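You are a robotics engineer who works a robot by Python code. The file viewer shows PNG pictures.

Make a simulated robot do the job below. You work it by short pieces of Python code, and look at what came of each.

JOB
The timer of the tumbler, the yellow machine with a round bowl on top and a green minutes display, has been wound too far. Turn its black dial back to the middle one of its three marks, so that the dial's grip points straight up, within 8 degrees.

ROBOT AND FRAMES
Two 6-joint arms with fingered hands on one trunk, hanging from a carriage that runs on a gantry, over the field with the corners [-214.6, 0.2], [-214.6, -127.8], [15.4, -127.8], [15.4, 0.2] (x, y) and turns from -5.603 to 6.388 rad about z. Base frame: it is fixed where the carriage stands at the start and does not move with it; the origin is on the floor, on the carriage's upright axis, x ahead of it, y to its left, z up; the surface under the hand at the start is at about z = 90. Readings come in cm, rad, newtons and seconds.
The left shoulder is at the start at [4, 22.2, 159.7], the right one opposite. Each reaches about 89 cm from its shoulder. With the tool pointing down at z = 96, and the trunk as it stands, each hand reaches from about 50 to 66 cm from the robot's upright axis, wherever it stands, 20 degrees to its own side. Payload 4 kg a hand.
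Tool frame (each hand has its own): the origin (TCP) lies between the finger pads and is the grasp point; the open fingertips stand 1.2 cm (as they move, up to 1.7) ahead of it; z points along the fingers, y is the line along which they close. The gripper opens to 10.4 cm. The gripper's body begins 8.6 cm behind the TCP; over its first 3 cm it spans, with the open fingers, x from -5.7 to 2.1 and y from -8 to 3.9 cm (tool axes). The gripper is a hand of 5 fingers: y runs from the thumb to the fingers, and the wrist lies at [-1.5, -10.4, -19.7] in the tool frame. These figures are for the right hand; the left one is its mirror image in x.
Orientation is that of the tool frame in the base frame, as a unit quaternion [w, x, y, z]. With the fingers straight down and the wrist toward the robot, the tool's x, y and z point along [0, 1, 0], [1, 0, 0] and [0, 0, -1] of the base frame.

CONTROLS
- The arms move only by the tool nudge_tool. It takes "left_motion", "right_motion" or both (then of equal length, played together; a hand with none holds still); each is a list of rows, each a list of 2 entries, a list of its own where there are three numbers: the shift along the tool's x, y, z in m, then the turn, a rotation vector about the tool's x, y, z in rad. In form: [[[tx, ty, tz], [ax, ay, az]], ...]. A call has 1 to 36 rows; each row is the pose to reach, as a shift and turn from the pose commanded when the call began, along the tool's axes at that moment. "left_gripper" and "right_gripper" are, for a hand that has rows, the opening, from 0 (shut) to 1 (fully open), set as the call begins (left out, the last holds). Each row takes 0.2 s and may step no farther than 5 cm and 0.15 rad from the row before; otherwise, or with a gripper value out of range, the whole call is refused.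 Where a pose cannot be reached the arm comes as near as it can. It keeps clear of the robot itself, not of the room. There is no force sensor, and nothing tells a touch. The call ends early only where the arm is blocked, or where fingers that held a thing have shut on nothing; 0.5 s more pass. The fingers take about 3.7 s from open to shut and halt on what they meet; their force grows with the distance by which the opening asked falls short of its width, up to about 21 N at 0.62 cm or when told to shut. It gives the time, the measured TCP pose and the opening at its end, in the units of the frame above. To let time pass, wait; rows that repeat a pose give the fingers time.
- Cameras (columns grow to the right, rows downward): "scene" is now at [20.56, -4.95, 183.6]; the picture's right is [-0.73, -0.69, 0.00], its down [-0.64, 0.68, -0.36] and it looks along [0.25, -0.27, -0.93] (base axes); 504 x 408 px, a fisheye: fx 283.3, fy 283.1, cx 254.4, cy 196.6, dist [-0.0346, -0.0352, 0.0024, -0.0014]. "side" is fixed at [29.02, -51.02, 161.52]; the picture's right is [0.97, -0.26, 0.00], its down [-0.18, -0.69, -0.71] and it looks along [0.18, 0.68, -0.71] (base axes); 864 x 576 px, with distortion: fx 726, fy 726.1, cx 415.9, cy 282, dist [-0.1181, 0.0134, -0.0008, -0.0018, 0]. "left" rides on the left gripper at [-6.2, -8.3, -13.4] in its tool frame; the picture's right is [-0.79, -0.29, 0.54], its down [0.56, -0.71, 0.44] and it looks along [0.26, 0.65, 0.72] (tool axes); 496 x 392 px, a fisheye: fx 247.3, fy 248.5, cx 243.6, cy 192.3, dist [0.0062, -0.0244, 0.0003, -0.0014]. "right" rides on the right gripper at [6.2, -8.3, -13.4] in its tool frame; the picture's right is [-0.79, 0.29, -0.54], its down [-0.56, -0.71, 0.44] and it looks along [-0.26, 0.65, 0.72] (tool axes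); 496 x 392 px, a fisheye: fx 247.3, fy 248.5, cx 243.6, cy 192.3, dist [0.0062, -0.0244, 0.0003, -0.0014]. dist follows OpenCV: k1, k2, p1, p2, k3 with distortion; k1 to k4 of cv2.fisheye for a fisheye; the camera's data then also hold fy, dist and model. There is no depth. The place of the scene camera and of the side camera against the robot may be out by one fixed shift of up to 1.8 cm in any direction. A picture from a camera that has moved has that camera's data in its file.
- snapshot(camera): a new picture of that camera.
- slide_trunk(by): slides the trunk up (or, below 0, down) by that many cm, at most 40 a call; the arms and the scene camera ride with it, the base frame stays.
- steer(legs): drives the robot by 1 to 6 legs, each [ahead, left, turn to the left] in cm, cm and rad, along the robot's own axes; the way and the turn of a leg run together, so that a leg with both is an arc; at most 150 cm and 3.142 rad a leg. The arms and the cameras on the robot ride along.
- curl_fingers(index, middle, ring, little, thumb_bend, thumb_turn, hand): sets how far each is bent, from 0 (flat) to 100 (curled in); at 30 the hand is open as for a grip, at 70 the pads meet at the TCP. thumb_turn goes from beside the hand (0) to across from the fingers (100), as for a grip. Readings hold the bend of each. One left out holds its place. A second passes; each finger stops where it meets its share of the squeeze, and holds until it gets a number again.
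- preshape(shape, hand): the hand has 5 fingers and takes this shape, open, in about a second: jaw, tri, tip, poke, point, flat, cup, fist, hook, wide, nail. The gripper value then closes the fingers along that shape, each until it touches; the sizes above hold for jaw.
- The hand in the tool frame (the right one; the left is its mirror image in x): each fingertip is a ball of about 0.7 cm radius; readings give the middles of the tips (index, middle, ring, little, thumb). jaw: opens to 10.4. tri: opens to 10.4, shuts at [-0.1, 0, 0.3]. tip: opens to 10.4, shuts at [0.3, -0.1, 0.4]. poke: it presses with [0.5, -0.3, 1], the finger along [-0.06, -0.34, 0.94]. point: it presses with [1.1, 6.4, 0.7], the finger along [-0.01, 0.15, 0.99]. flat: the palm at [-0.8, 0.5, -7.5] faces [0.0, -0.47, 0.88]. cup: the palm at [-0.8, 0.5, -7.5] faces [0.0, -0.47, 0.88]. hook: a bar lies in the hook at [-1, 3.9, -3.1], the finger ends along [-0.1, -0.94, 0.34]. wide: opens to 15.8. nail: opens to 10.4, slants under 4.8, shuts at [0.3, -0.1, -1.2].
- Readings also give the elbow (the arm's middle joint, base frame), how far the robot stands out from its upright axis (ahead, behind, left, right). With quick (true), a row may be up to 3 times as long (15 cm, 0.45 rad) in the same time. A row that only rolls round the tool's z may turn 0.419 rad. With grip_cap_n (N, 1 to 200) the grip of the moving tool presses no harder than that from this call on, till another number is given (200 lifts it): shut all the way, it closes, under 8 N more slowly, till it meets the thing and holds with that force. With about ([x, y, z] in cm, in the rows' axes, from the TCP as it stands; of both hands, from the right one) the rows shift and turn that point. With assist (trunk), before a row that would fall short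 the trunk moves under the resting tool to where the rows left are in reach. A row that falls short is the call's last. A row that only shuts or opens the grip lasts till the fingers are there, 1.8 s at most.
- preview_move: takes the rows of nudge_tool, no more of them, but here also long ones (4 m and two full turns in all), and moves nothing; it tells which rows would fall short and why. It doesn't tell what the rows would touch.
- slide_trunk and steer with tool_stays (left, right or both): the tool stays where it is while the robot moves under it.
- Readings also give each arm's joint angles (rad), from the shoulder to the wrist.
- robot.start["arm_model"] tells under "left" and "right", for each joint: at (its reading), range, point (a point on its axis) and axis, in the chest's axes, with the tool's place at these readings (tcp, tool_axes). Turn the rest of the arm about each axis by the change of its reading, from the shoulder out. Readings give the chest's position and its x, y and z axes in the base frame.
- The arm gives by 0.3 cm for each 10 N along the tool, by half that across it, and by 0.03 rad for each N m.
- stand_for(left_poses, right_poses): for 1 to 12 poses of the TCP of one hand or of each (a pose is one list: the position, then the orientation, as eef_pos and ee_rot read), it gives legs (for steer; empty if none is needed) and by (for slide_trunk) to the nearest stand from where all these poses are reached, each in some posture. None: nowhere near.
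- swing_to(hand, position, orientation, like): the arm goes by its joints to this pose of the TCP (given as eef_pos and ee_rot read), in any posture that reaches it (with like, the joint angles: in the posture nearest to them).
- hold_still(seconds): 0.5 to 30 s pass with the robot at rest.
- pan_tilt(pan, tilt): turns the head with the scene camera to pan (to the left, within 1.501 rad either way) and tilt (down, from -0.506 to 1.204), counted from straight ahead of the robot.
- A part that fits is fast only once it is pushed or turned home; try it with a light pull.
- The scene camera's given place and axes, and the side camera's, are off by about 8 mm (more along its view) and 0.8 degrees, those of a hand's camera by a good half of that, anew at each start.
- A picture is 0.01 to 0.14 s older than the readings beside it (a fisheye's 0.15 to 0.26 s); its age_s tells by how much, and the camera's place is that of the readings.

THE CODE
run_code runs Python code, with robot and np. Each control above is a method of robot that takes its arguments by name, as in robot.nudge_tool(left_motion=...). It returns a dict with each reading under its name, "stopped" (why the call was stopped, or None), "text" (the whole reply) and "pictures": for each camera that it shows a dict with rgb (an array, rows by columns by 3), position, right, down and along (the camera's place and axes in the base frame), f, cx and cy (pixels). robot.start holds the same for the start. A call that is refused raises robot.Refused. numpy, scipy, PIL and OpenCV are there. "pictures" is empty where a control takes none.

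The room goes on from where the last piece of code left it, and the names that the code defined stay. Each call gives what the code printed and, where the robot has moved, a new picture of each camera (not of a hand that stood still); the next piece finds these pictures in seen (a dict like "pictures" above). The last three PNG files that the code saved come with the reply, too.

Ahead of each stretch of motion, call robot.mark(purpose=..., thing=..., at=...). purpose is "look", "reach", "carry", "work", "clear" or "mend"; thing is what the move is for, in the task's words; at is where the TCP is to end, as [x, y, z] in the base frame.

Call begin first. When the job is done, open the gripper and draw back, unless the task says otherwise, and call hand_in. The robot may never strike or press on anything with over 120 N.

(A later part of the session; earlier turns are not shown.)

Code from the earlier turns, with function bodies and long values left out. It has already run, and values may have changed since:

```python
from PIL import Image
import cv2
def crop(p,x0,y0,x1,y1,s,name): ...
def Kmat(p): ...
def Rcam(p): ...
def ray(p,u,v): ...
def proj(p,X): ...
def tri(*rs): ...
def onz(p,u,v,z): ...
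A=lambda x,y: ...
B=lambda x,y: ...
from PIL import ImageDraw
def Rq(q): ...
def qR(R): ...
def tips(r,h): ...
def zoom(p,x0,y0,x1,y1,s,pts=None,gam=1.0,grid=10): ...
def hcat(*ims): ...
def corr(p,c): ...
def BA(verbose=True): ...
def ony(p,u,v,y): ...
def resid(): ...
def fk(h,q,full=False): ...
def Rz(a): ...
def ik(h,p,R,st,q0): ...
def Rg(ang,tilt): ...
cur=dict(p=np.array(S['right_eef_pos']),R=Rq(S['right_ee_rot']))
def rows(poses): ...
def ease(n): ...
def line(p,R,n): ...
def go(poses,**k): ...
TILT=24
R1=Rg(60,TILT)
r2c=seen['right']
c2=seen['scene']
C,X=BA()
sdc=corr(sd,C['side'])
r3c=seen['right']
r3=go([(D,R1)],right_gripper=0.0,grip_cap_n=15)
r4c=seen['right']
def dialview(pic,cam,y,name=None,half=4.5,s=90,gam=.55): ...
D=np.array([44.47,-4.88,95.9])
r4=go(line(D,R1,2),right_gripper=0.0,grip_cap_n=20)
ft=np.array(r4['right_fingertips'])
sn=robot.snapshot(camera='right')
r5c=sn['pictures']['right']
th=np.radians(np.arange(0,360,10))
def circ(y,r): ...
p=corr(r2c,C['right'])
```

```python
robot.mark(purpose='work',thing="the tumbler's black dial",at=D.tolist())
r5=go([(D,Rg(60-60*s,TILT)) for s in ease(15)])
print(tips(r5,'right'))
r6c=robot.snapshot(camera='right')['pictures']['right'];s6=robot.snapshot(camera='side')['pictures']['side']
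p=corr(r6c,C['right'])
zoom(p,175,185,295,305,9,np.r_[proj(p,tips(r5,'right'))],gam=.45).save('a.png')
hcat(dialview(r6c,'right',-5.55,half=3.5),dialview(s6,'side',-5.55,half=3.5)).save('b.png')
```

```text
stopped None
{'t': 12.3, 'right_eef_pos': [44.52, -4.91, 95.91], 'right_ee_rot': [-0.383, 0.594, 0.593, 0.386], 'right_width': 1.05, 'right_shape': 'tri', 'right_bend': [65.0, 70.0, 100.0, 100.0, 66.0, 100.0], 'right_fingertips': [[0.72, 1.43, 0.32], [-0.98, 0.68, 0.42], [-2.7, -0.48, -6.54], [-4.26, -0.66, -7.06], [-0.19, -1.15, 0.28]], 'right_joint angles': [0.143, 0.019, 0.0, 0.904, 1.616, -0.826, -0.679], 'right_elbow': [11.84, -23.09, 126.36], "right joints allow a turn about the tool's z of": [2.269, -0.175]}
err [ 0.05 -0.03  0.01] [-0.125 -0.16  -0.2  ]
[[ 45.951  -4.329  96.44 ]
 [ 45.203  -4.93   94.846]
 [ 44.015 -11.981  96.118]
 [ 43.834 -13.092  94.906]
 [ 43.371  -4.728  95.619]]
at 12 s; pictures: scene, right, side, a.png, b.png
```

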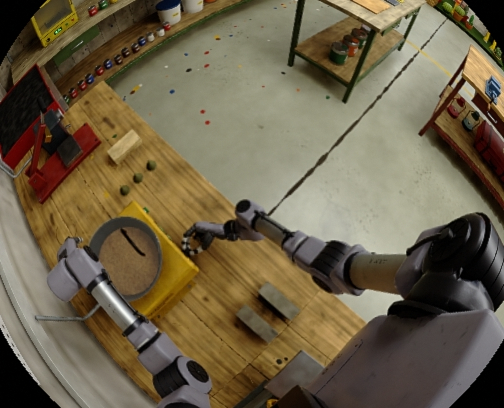

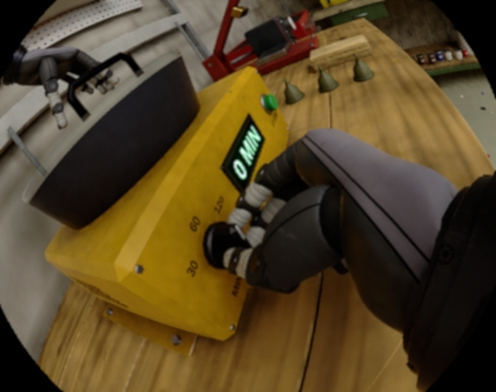

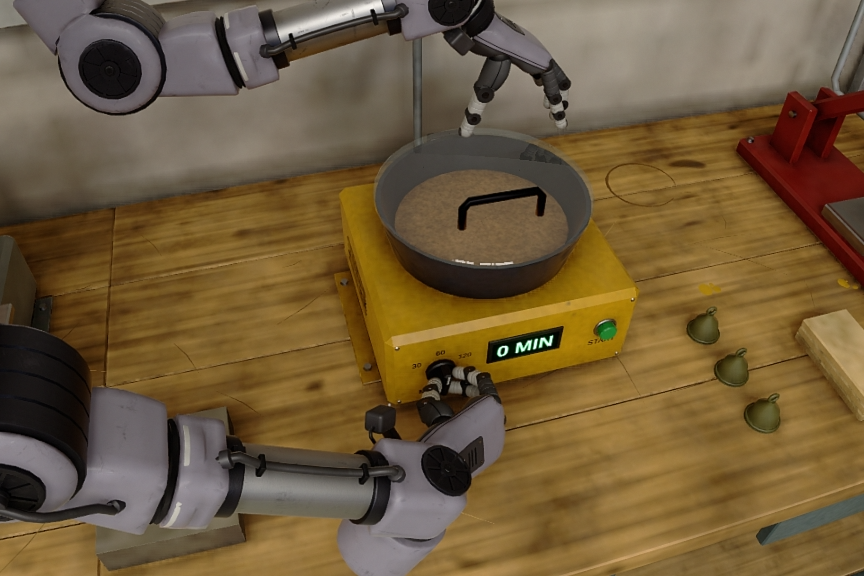

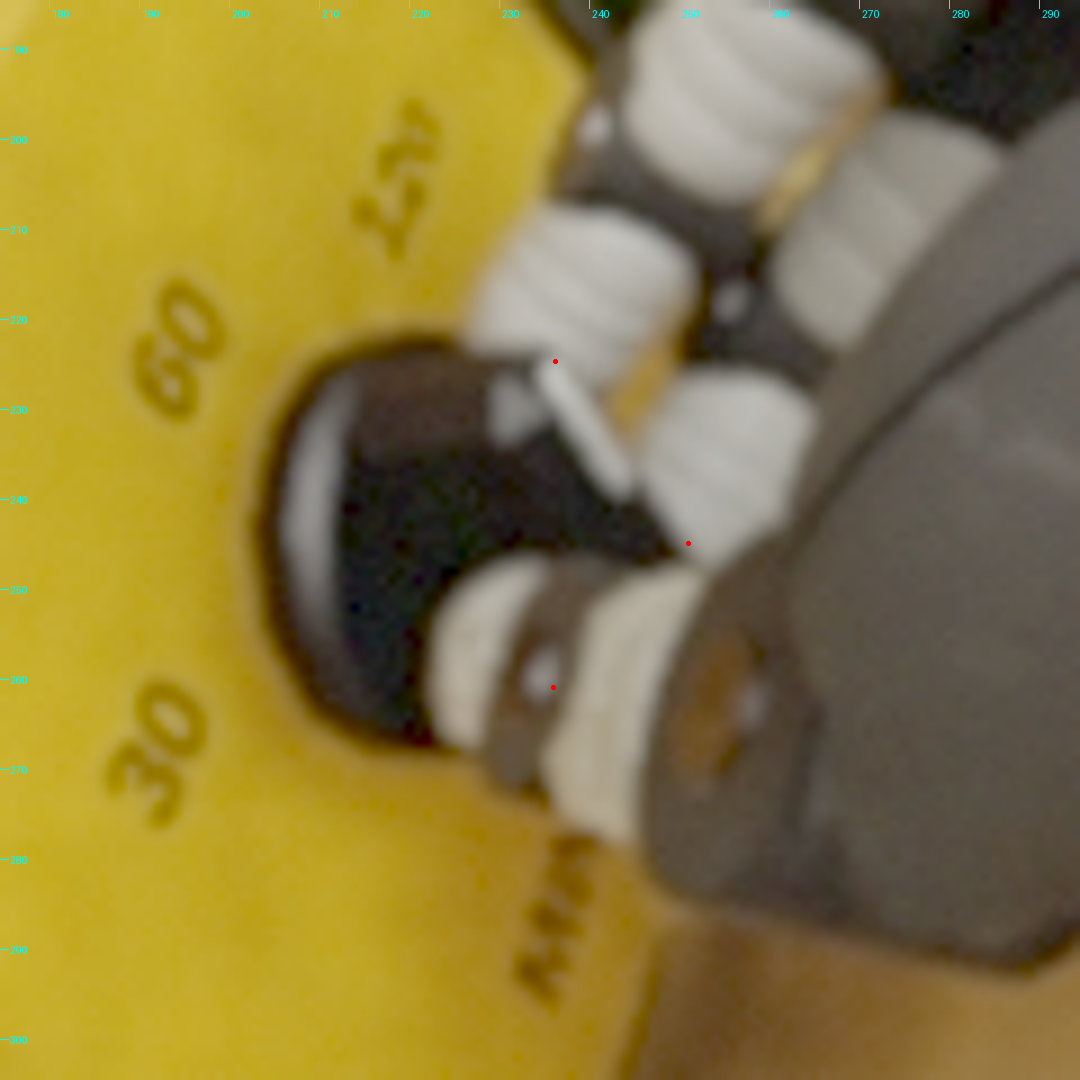

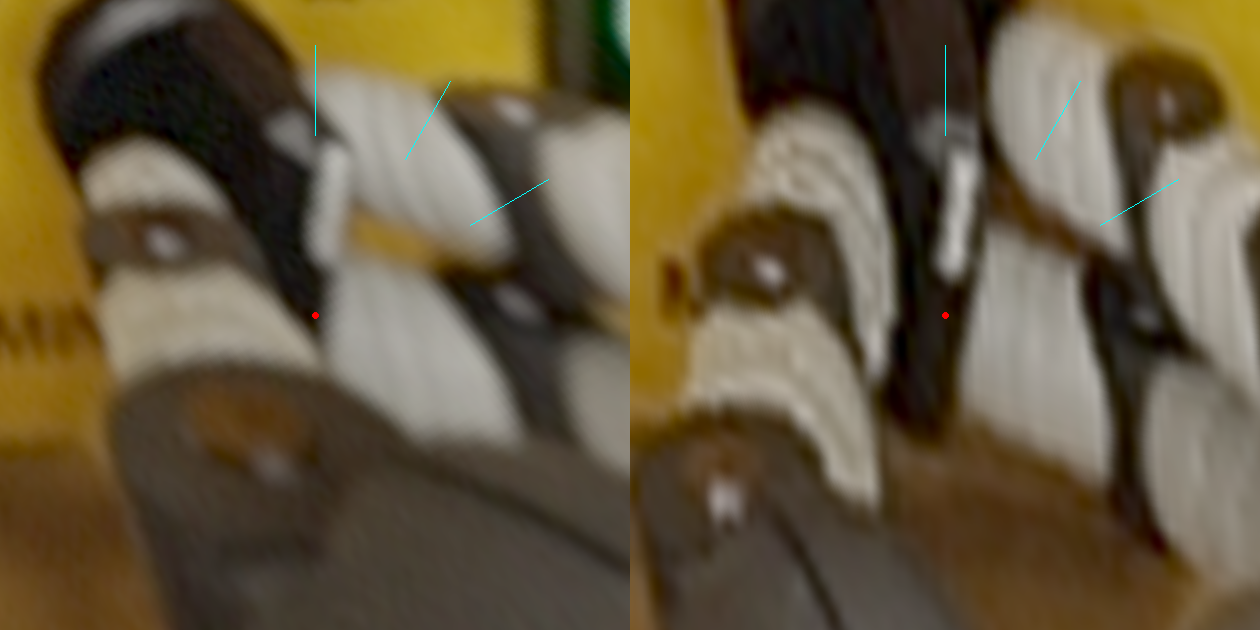

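```python
def lineangle(pic,cam,z0=.6,z1=1.6):
    s=90;half=3;a=np.array(dialview(pic,cam,-5.55,half=half,gam=1.)).astype(float).min(2);n=a.shape[0];xs=[];zs=[]
    for z in np.arange(z0,z1,.02):
        j=int(n/2-z*s);i0=int(n/2-.3*s);row=a[j,i0:int(n/2+.42*s)];w=np.clip(row-.6*row.max(),0,None)
        xs.append(((w*np.arange(len(w))).sum()/w.sum()+i0-n/2)/s);zs.append(z)
    return np.degrees(np.arctan(np.polyfit(zs,xs,1)[0])),np.mean(xs)
a_s=lineangle(s6,'side');a_r=lineangle(r6c,'right');print(a_s,a_r)
da=float(np.clip(a_s[0],4,6.5))
path=[(D,Rg(-da*s,TILT)) for s in ease(4)]
pv=robot.preview_move(right_motion=rows(path))['text'];print(pv)
if pv.startswith('every row'):
    r6=go(path)
    r7c=robot.snapshot(camera='right')['pictures']['right'];s7=robot.snapshot(camera='side')['pictures']['side']
    print(lineangle(s7,'side'),lineangle(r7c,'right'))
    hcat(dialview(r7c,'right',-5.55,half=3.5),dialview(s7,'side',-5.55,half=3.5)).save('b.png')
```

```text
(np.float64(7.003488551027029), np.float64(0.1548577426106529)) (np.float64(5.692635018321934), np.float64(0.180541911876743))
every row is in reach
right fingertips at the last pose, as now bent (base frame): [[45.9, -4.2, 96.6], [45.3, -4.8, 95.0], [44.0, -11.8, 96.1], [43.9, -12.9, 94.8], [43.3, -4.6, 95.6]]
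stopped None
{'t': 13.3, 'right_eef_pos': [44.55, -4.93, 95.94], 'right_ee_rot': [-0.349, 0.572, 0.612, 0.419], 'right_width': 0.97, 'right_shape': 'tri', 'right_bend': [65.0, 70.0, 100.0, 100.0, 66.0, 100.0], 'right_fingertips': [[0.72, 1.43, 0.32], [-0.98, 0.68, 0.42], [-2.7, -0.48, -6.54], [-4.26, -0.66, -7.06], [-0.19, -1.15, 0.28]], 'right_joint angles': [0.173, 0.037, 0.0, 0.799, 1.799, -0.859, -0.929], 'right_elbow': [12.72, -23.5, 126.32], "right joints allow a turn about the tool's z of": [2.443, 0.0]}
err [ 0.08 -0.05  0.04] [-0.04  -0.029 -0.374]
(np.float64(1.0950803472134343), np.float64(0.024226101997515192)) (np.float64(5.632055165382693), np.float64(-0.05516377578164735))
at 13 s; pictures: scene, right, side, b.png
```

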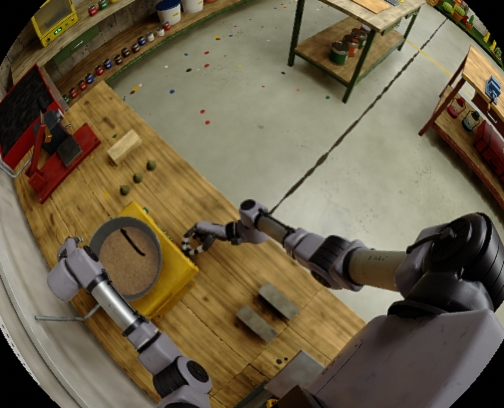

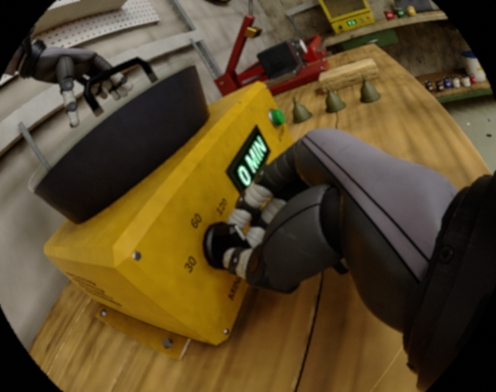

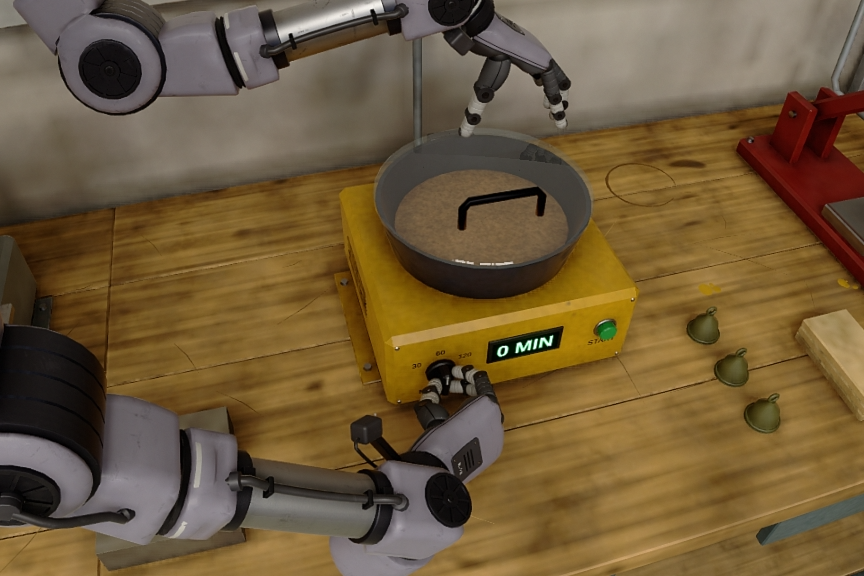

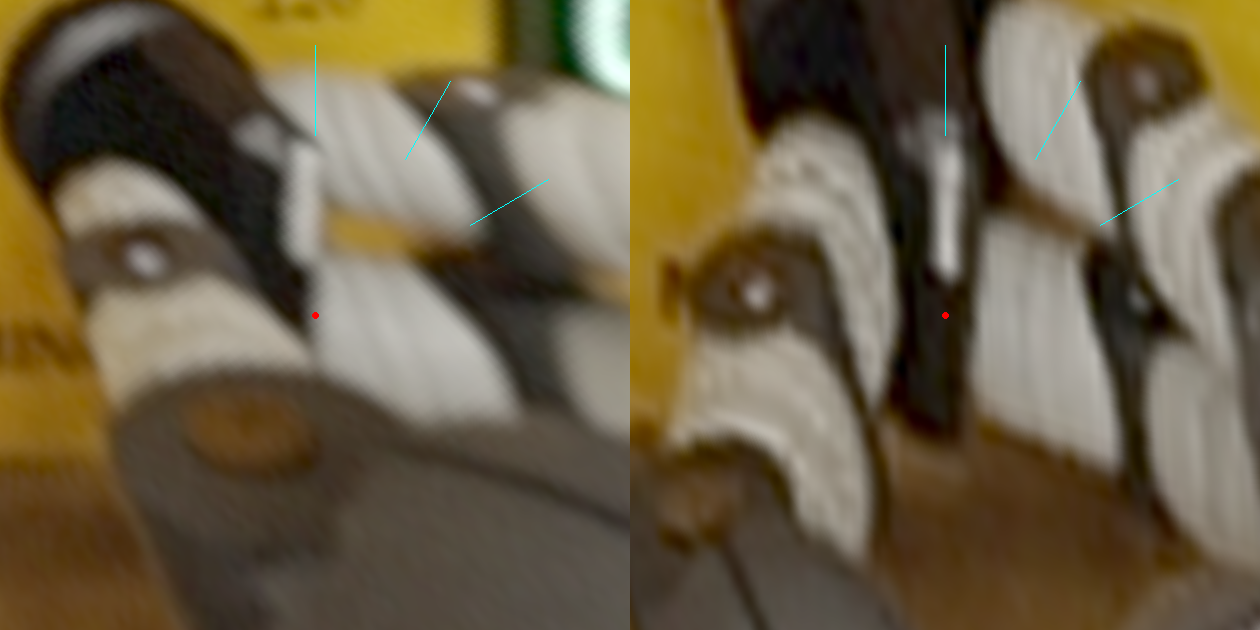

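```python
Rn=cur['R'];mid=D-6*Rn[:,2];end=np.array([44.,-16.,105.])
path=[((1-s)**2*D+2*s*(1-s)*mid+s*s*end,Rg(-da+(da+8)*s,TILT+8*s)) for s in ease(10)]
q=r6['right_joint angles']
for p_,R_ in path:
    q,e=ik('right',p_,R_,(0,0,0,159.8),q);print(q.round(2),round(e,2))
pv=robot.preview_move(right_motion=rows(path))['text'];print(pv)
if pv.startswith('every row'):
    robot.mark(purpose='clear',thing="the tumbler's black dial",at=end.tolist())
    r7=go([(D,Rn)],right_gripper=0.36)
    if r7['right_width']>2.8:
        r8=go(path,right_gripper=0.7)
        r8c=robot.snapshot(camera='right')['pictures']['right'];s8=robot.snapshot(camera='side')['pictures']['side']
        print(lineangle(s8,'side'),lineangle(r8c,'right'))
        hcat(dialview(r8c,'right',-5.55,half=3.5),dialview(s8,'side',-5.55,half=3.5)).save('b.png')
        zoom(s8,385,300,645,410,5).save('a.png')
```

```text
[ 0.17  0.04  0.    0.81  1.78 -0.86 -0.9 ] 0.0
[ 0.13  0.05  0.    0.9   1.72 -0.85 -0.81] 0.0
[ 0.09  0.06  0.    1.02  1.63 -0.84 -0.68] 0.0
[ 0.05  0.08  0.    1.13  1.52 -0.83 -0.53] 0.0
[ 0.01  0.1   0.    1.25  1.42 -0.85 -0.38] 0.0
[-0.02  0.12  0.    1.35  1.33 -0.87 -0.24] 0.0
[-0.04  0.15  0.    1.44  1.26 -0.9  -0.11] 0.0
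[-0.06  0.18  0.    1.5   1.22 -0.93 -0.02] 0.0
[-0.06  0.2   0.    1.55  1.19 -0.95  0.04] 0.0
[-0.07  0.21  0.    1.56  1.18 -0.96  0.07] 0.0
every row is in reach
right fingertips at the last pose, as now bent (base frame): [[45.6, -15.2, 105.3], [44.6, -16.0, 103.9], [43.7, -22.8, 106.3], [43.3, -24.1, 105.2], [42.8, -15.8, 105.0]]
stopped None
{'t': 15.0, 'right_eef_pos': [44.54, -4.65, 95.96], 'right_ee_rot': [-0.351, 0.57, 0.614, 0.417], 'right_width': 4.07, 'right_shape': 'tri', 'right_bend': [55.0, 56.0, 95.0, 96.0, 53.0, 100.0], 'right_fingertips': [[0.8, 2.7, 0.45], [-0.98, 2.57, 0.36], [-2.63, -0.66, -5.56], [-4.24, -0.98, -6.19], [0.06, -2.71, 0.22]], 'right_joint angles': [0.18, 0.035, 0.0, 0.789, 1.792, -0.864, -0.929], 'right_elbow': [13.25, -23.45, 126.39], "right joints allow a turn about the tool's z of": [2.443, 0.0]}
err [0.07 0.23 0.06] [-0.065  0.066  0.074]
stopped None
{'t': 17.3, 'right_eef_pos': [44.01, -15.93, 105.06], 'right_ee_rot': [-0.384, 0.642, 0.592, 0.3], 'right_width': 6.85, 'right_shape': 'tri', 'right_bend': [42.0, 42.0, 95.0, 96.0, 45.0, 99.0], 'right_fingertips': [[0.9, 4.28, 0.41], [-1.01, 4.37, 0.38], [-2.63, -0.73, -5.46], [-4.24, -0.91, -6.18], [-0.03, -4.39, 0.17]], 'right_joint angles': [-0.072, 0.201, 0.0, 1.576, 1.166, -0.96, 0.077], 'right_elbow': [4.6, -29.18, 125.72], "right joints allow a turn about the tool's z of": [2.094, -1.047]}
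err [0.01 0.07 0.06] [-0.018 -0.077 -0.243]
(np.float64(-0.2162090191007306), np.float64(0.015383996843683499)) (np.float64(0.3284974510984216), np.float64(0.30568845892516416))
at 17 s; pictures: scene, right, side, b.png, a.png
```

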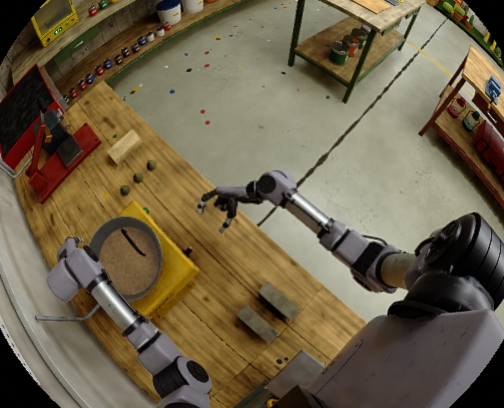

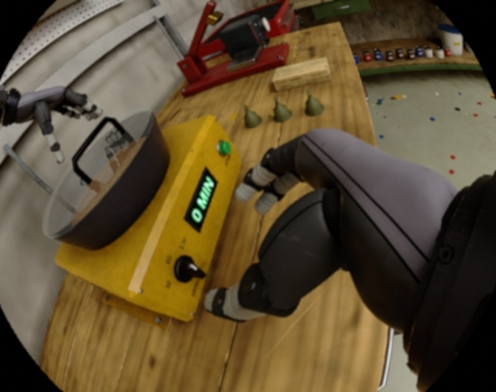

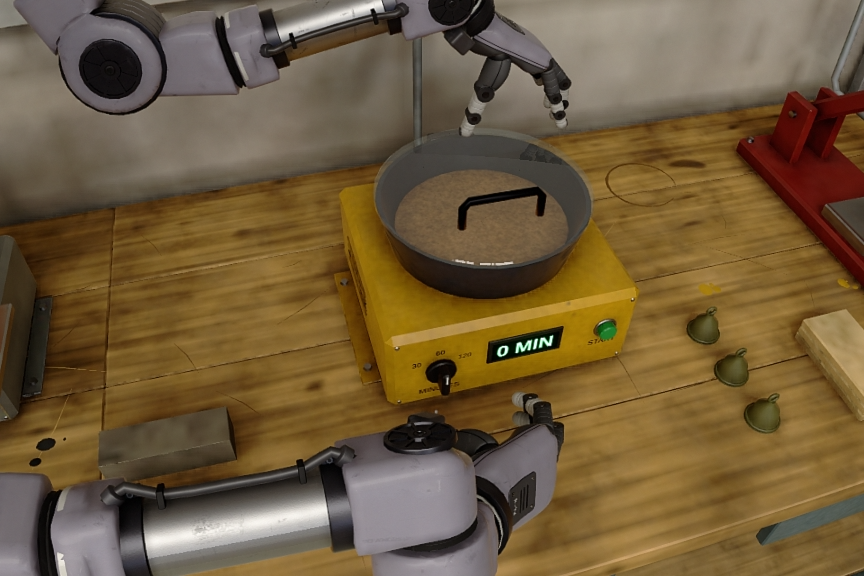

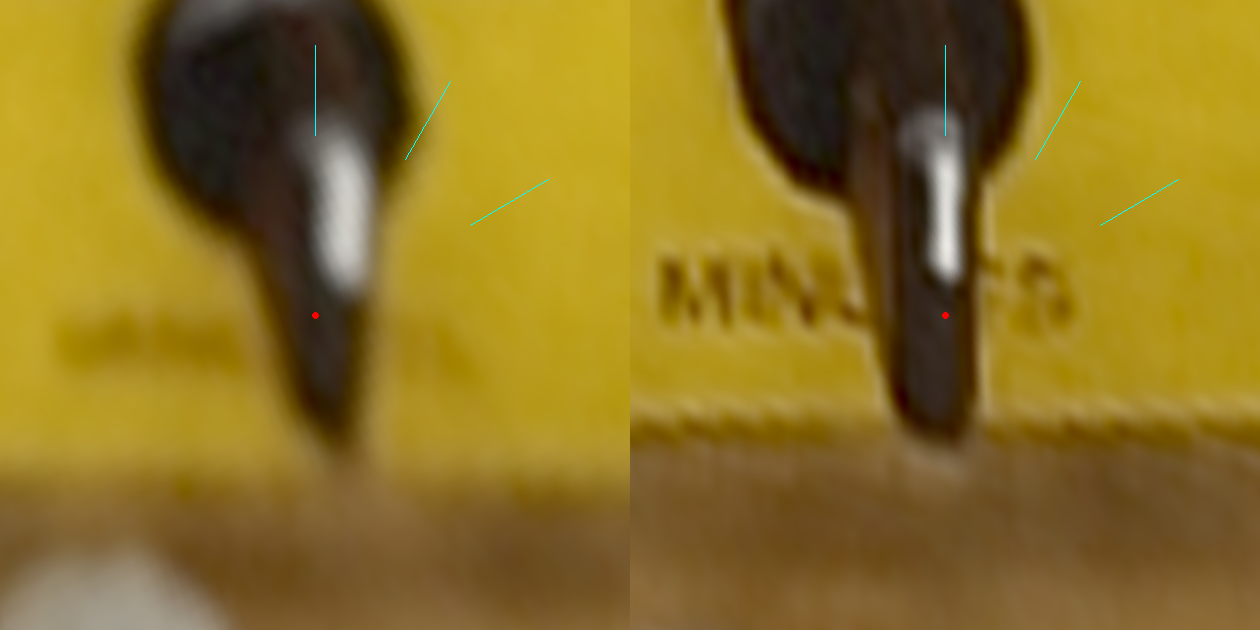

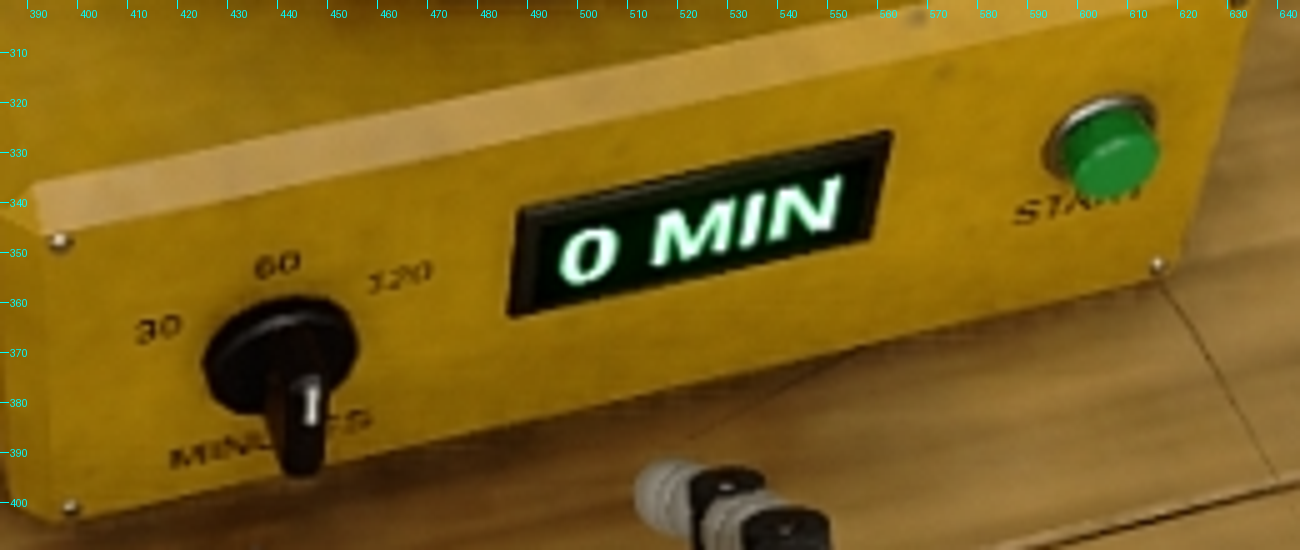

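Request:
hand_in()

```text
Handed in.
```

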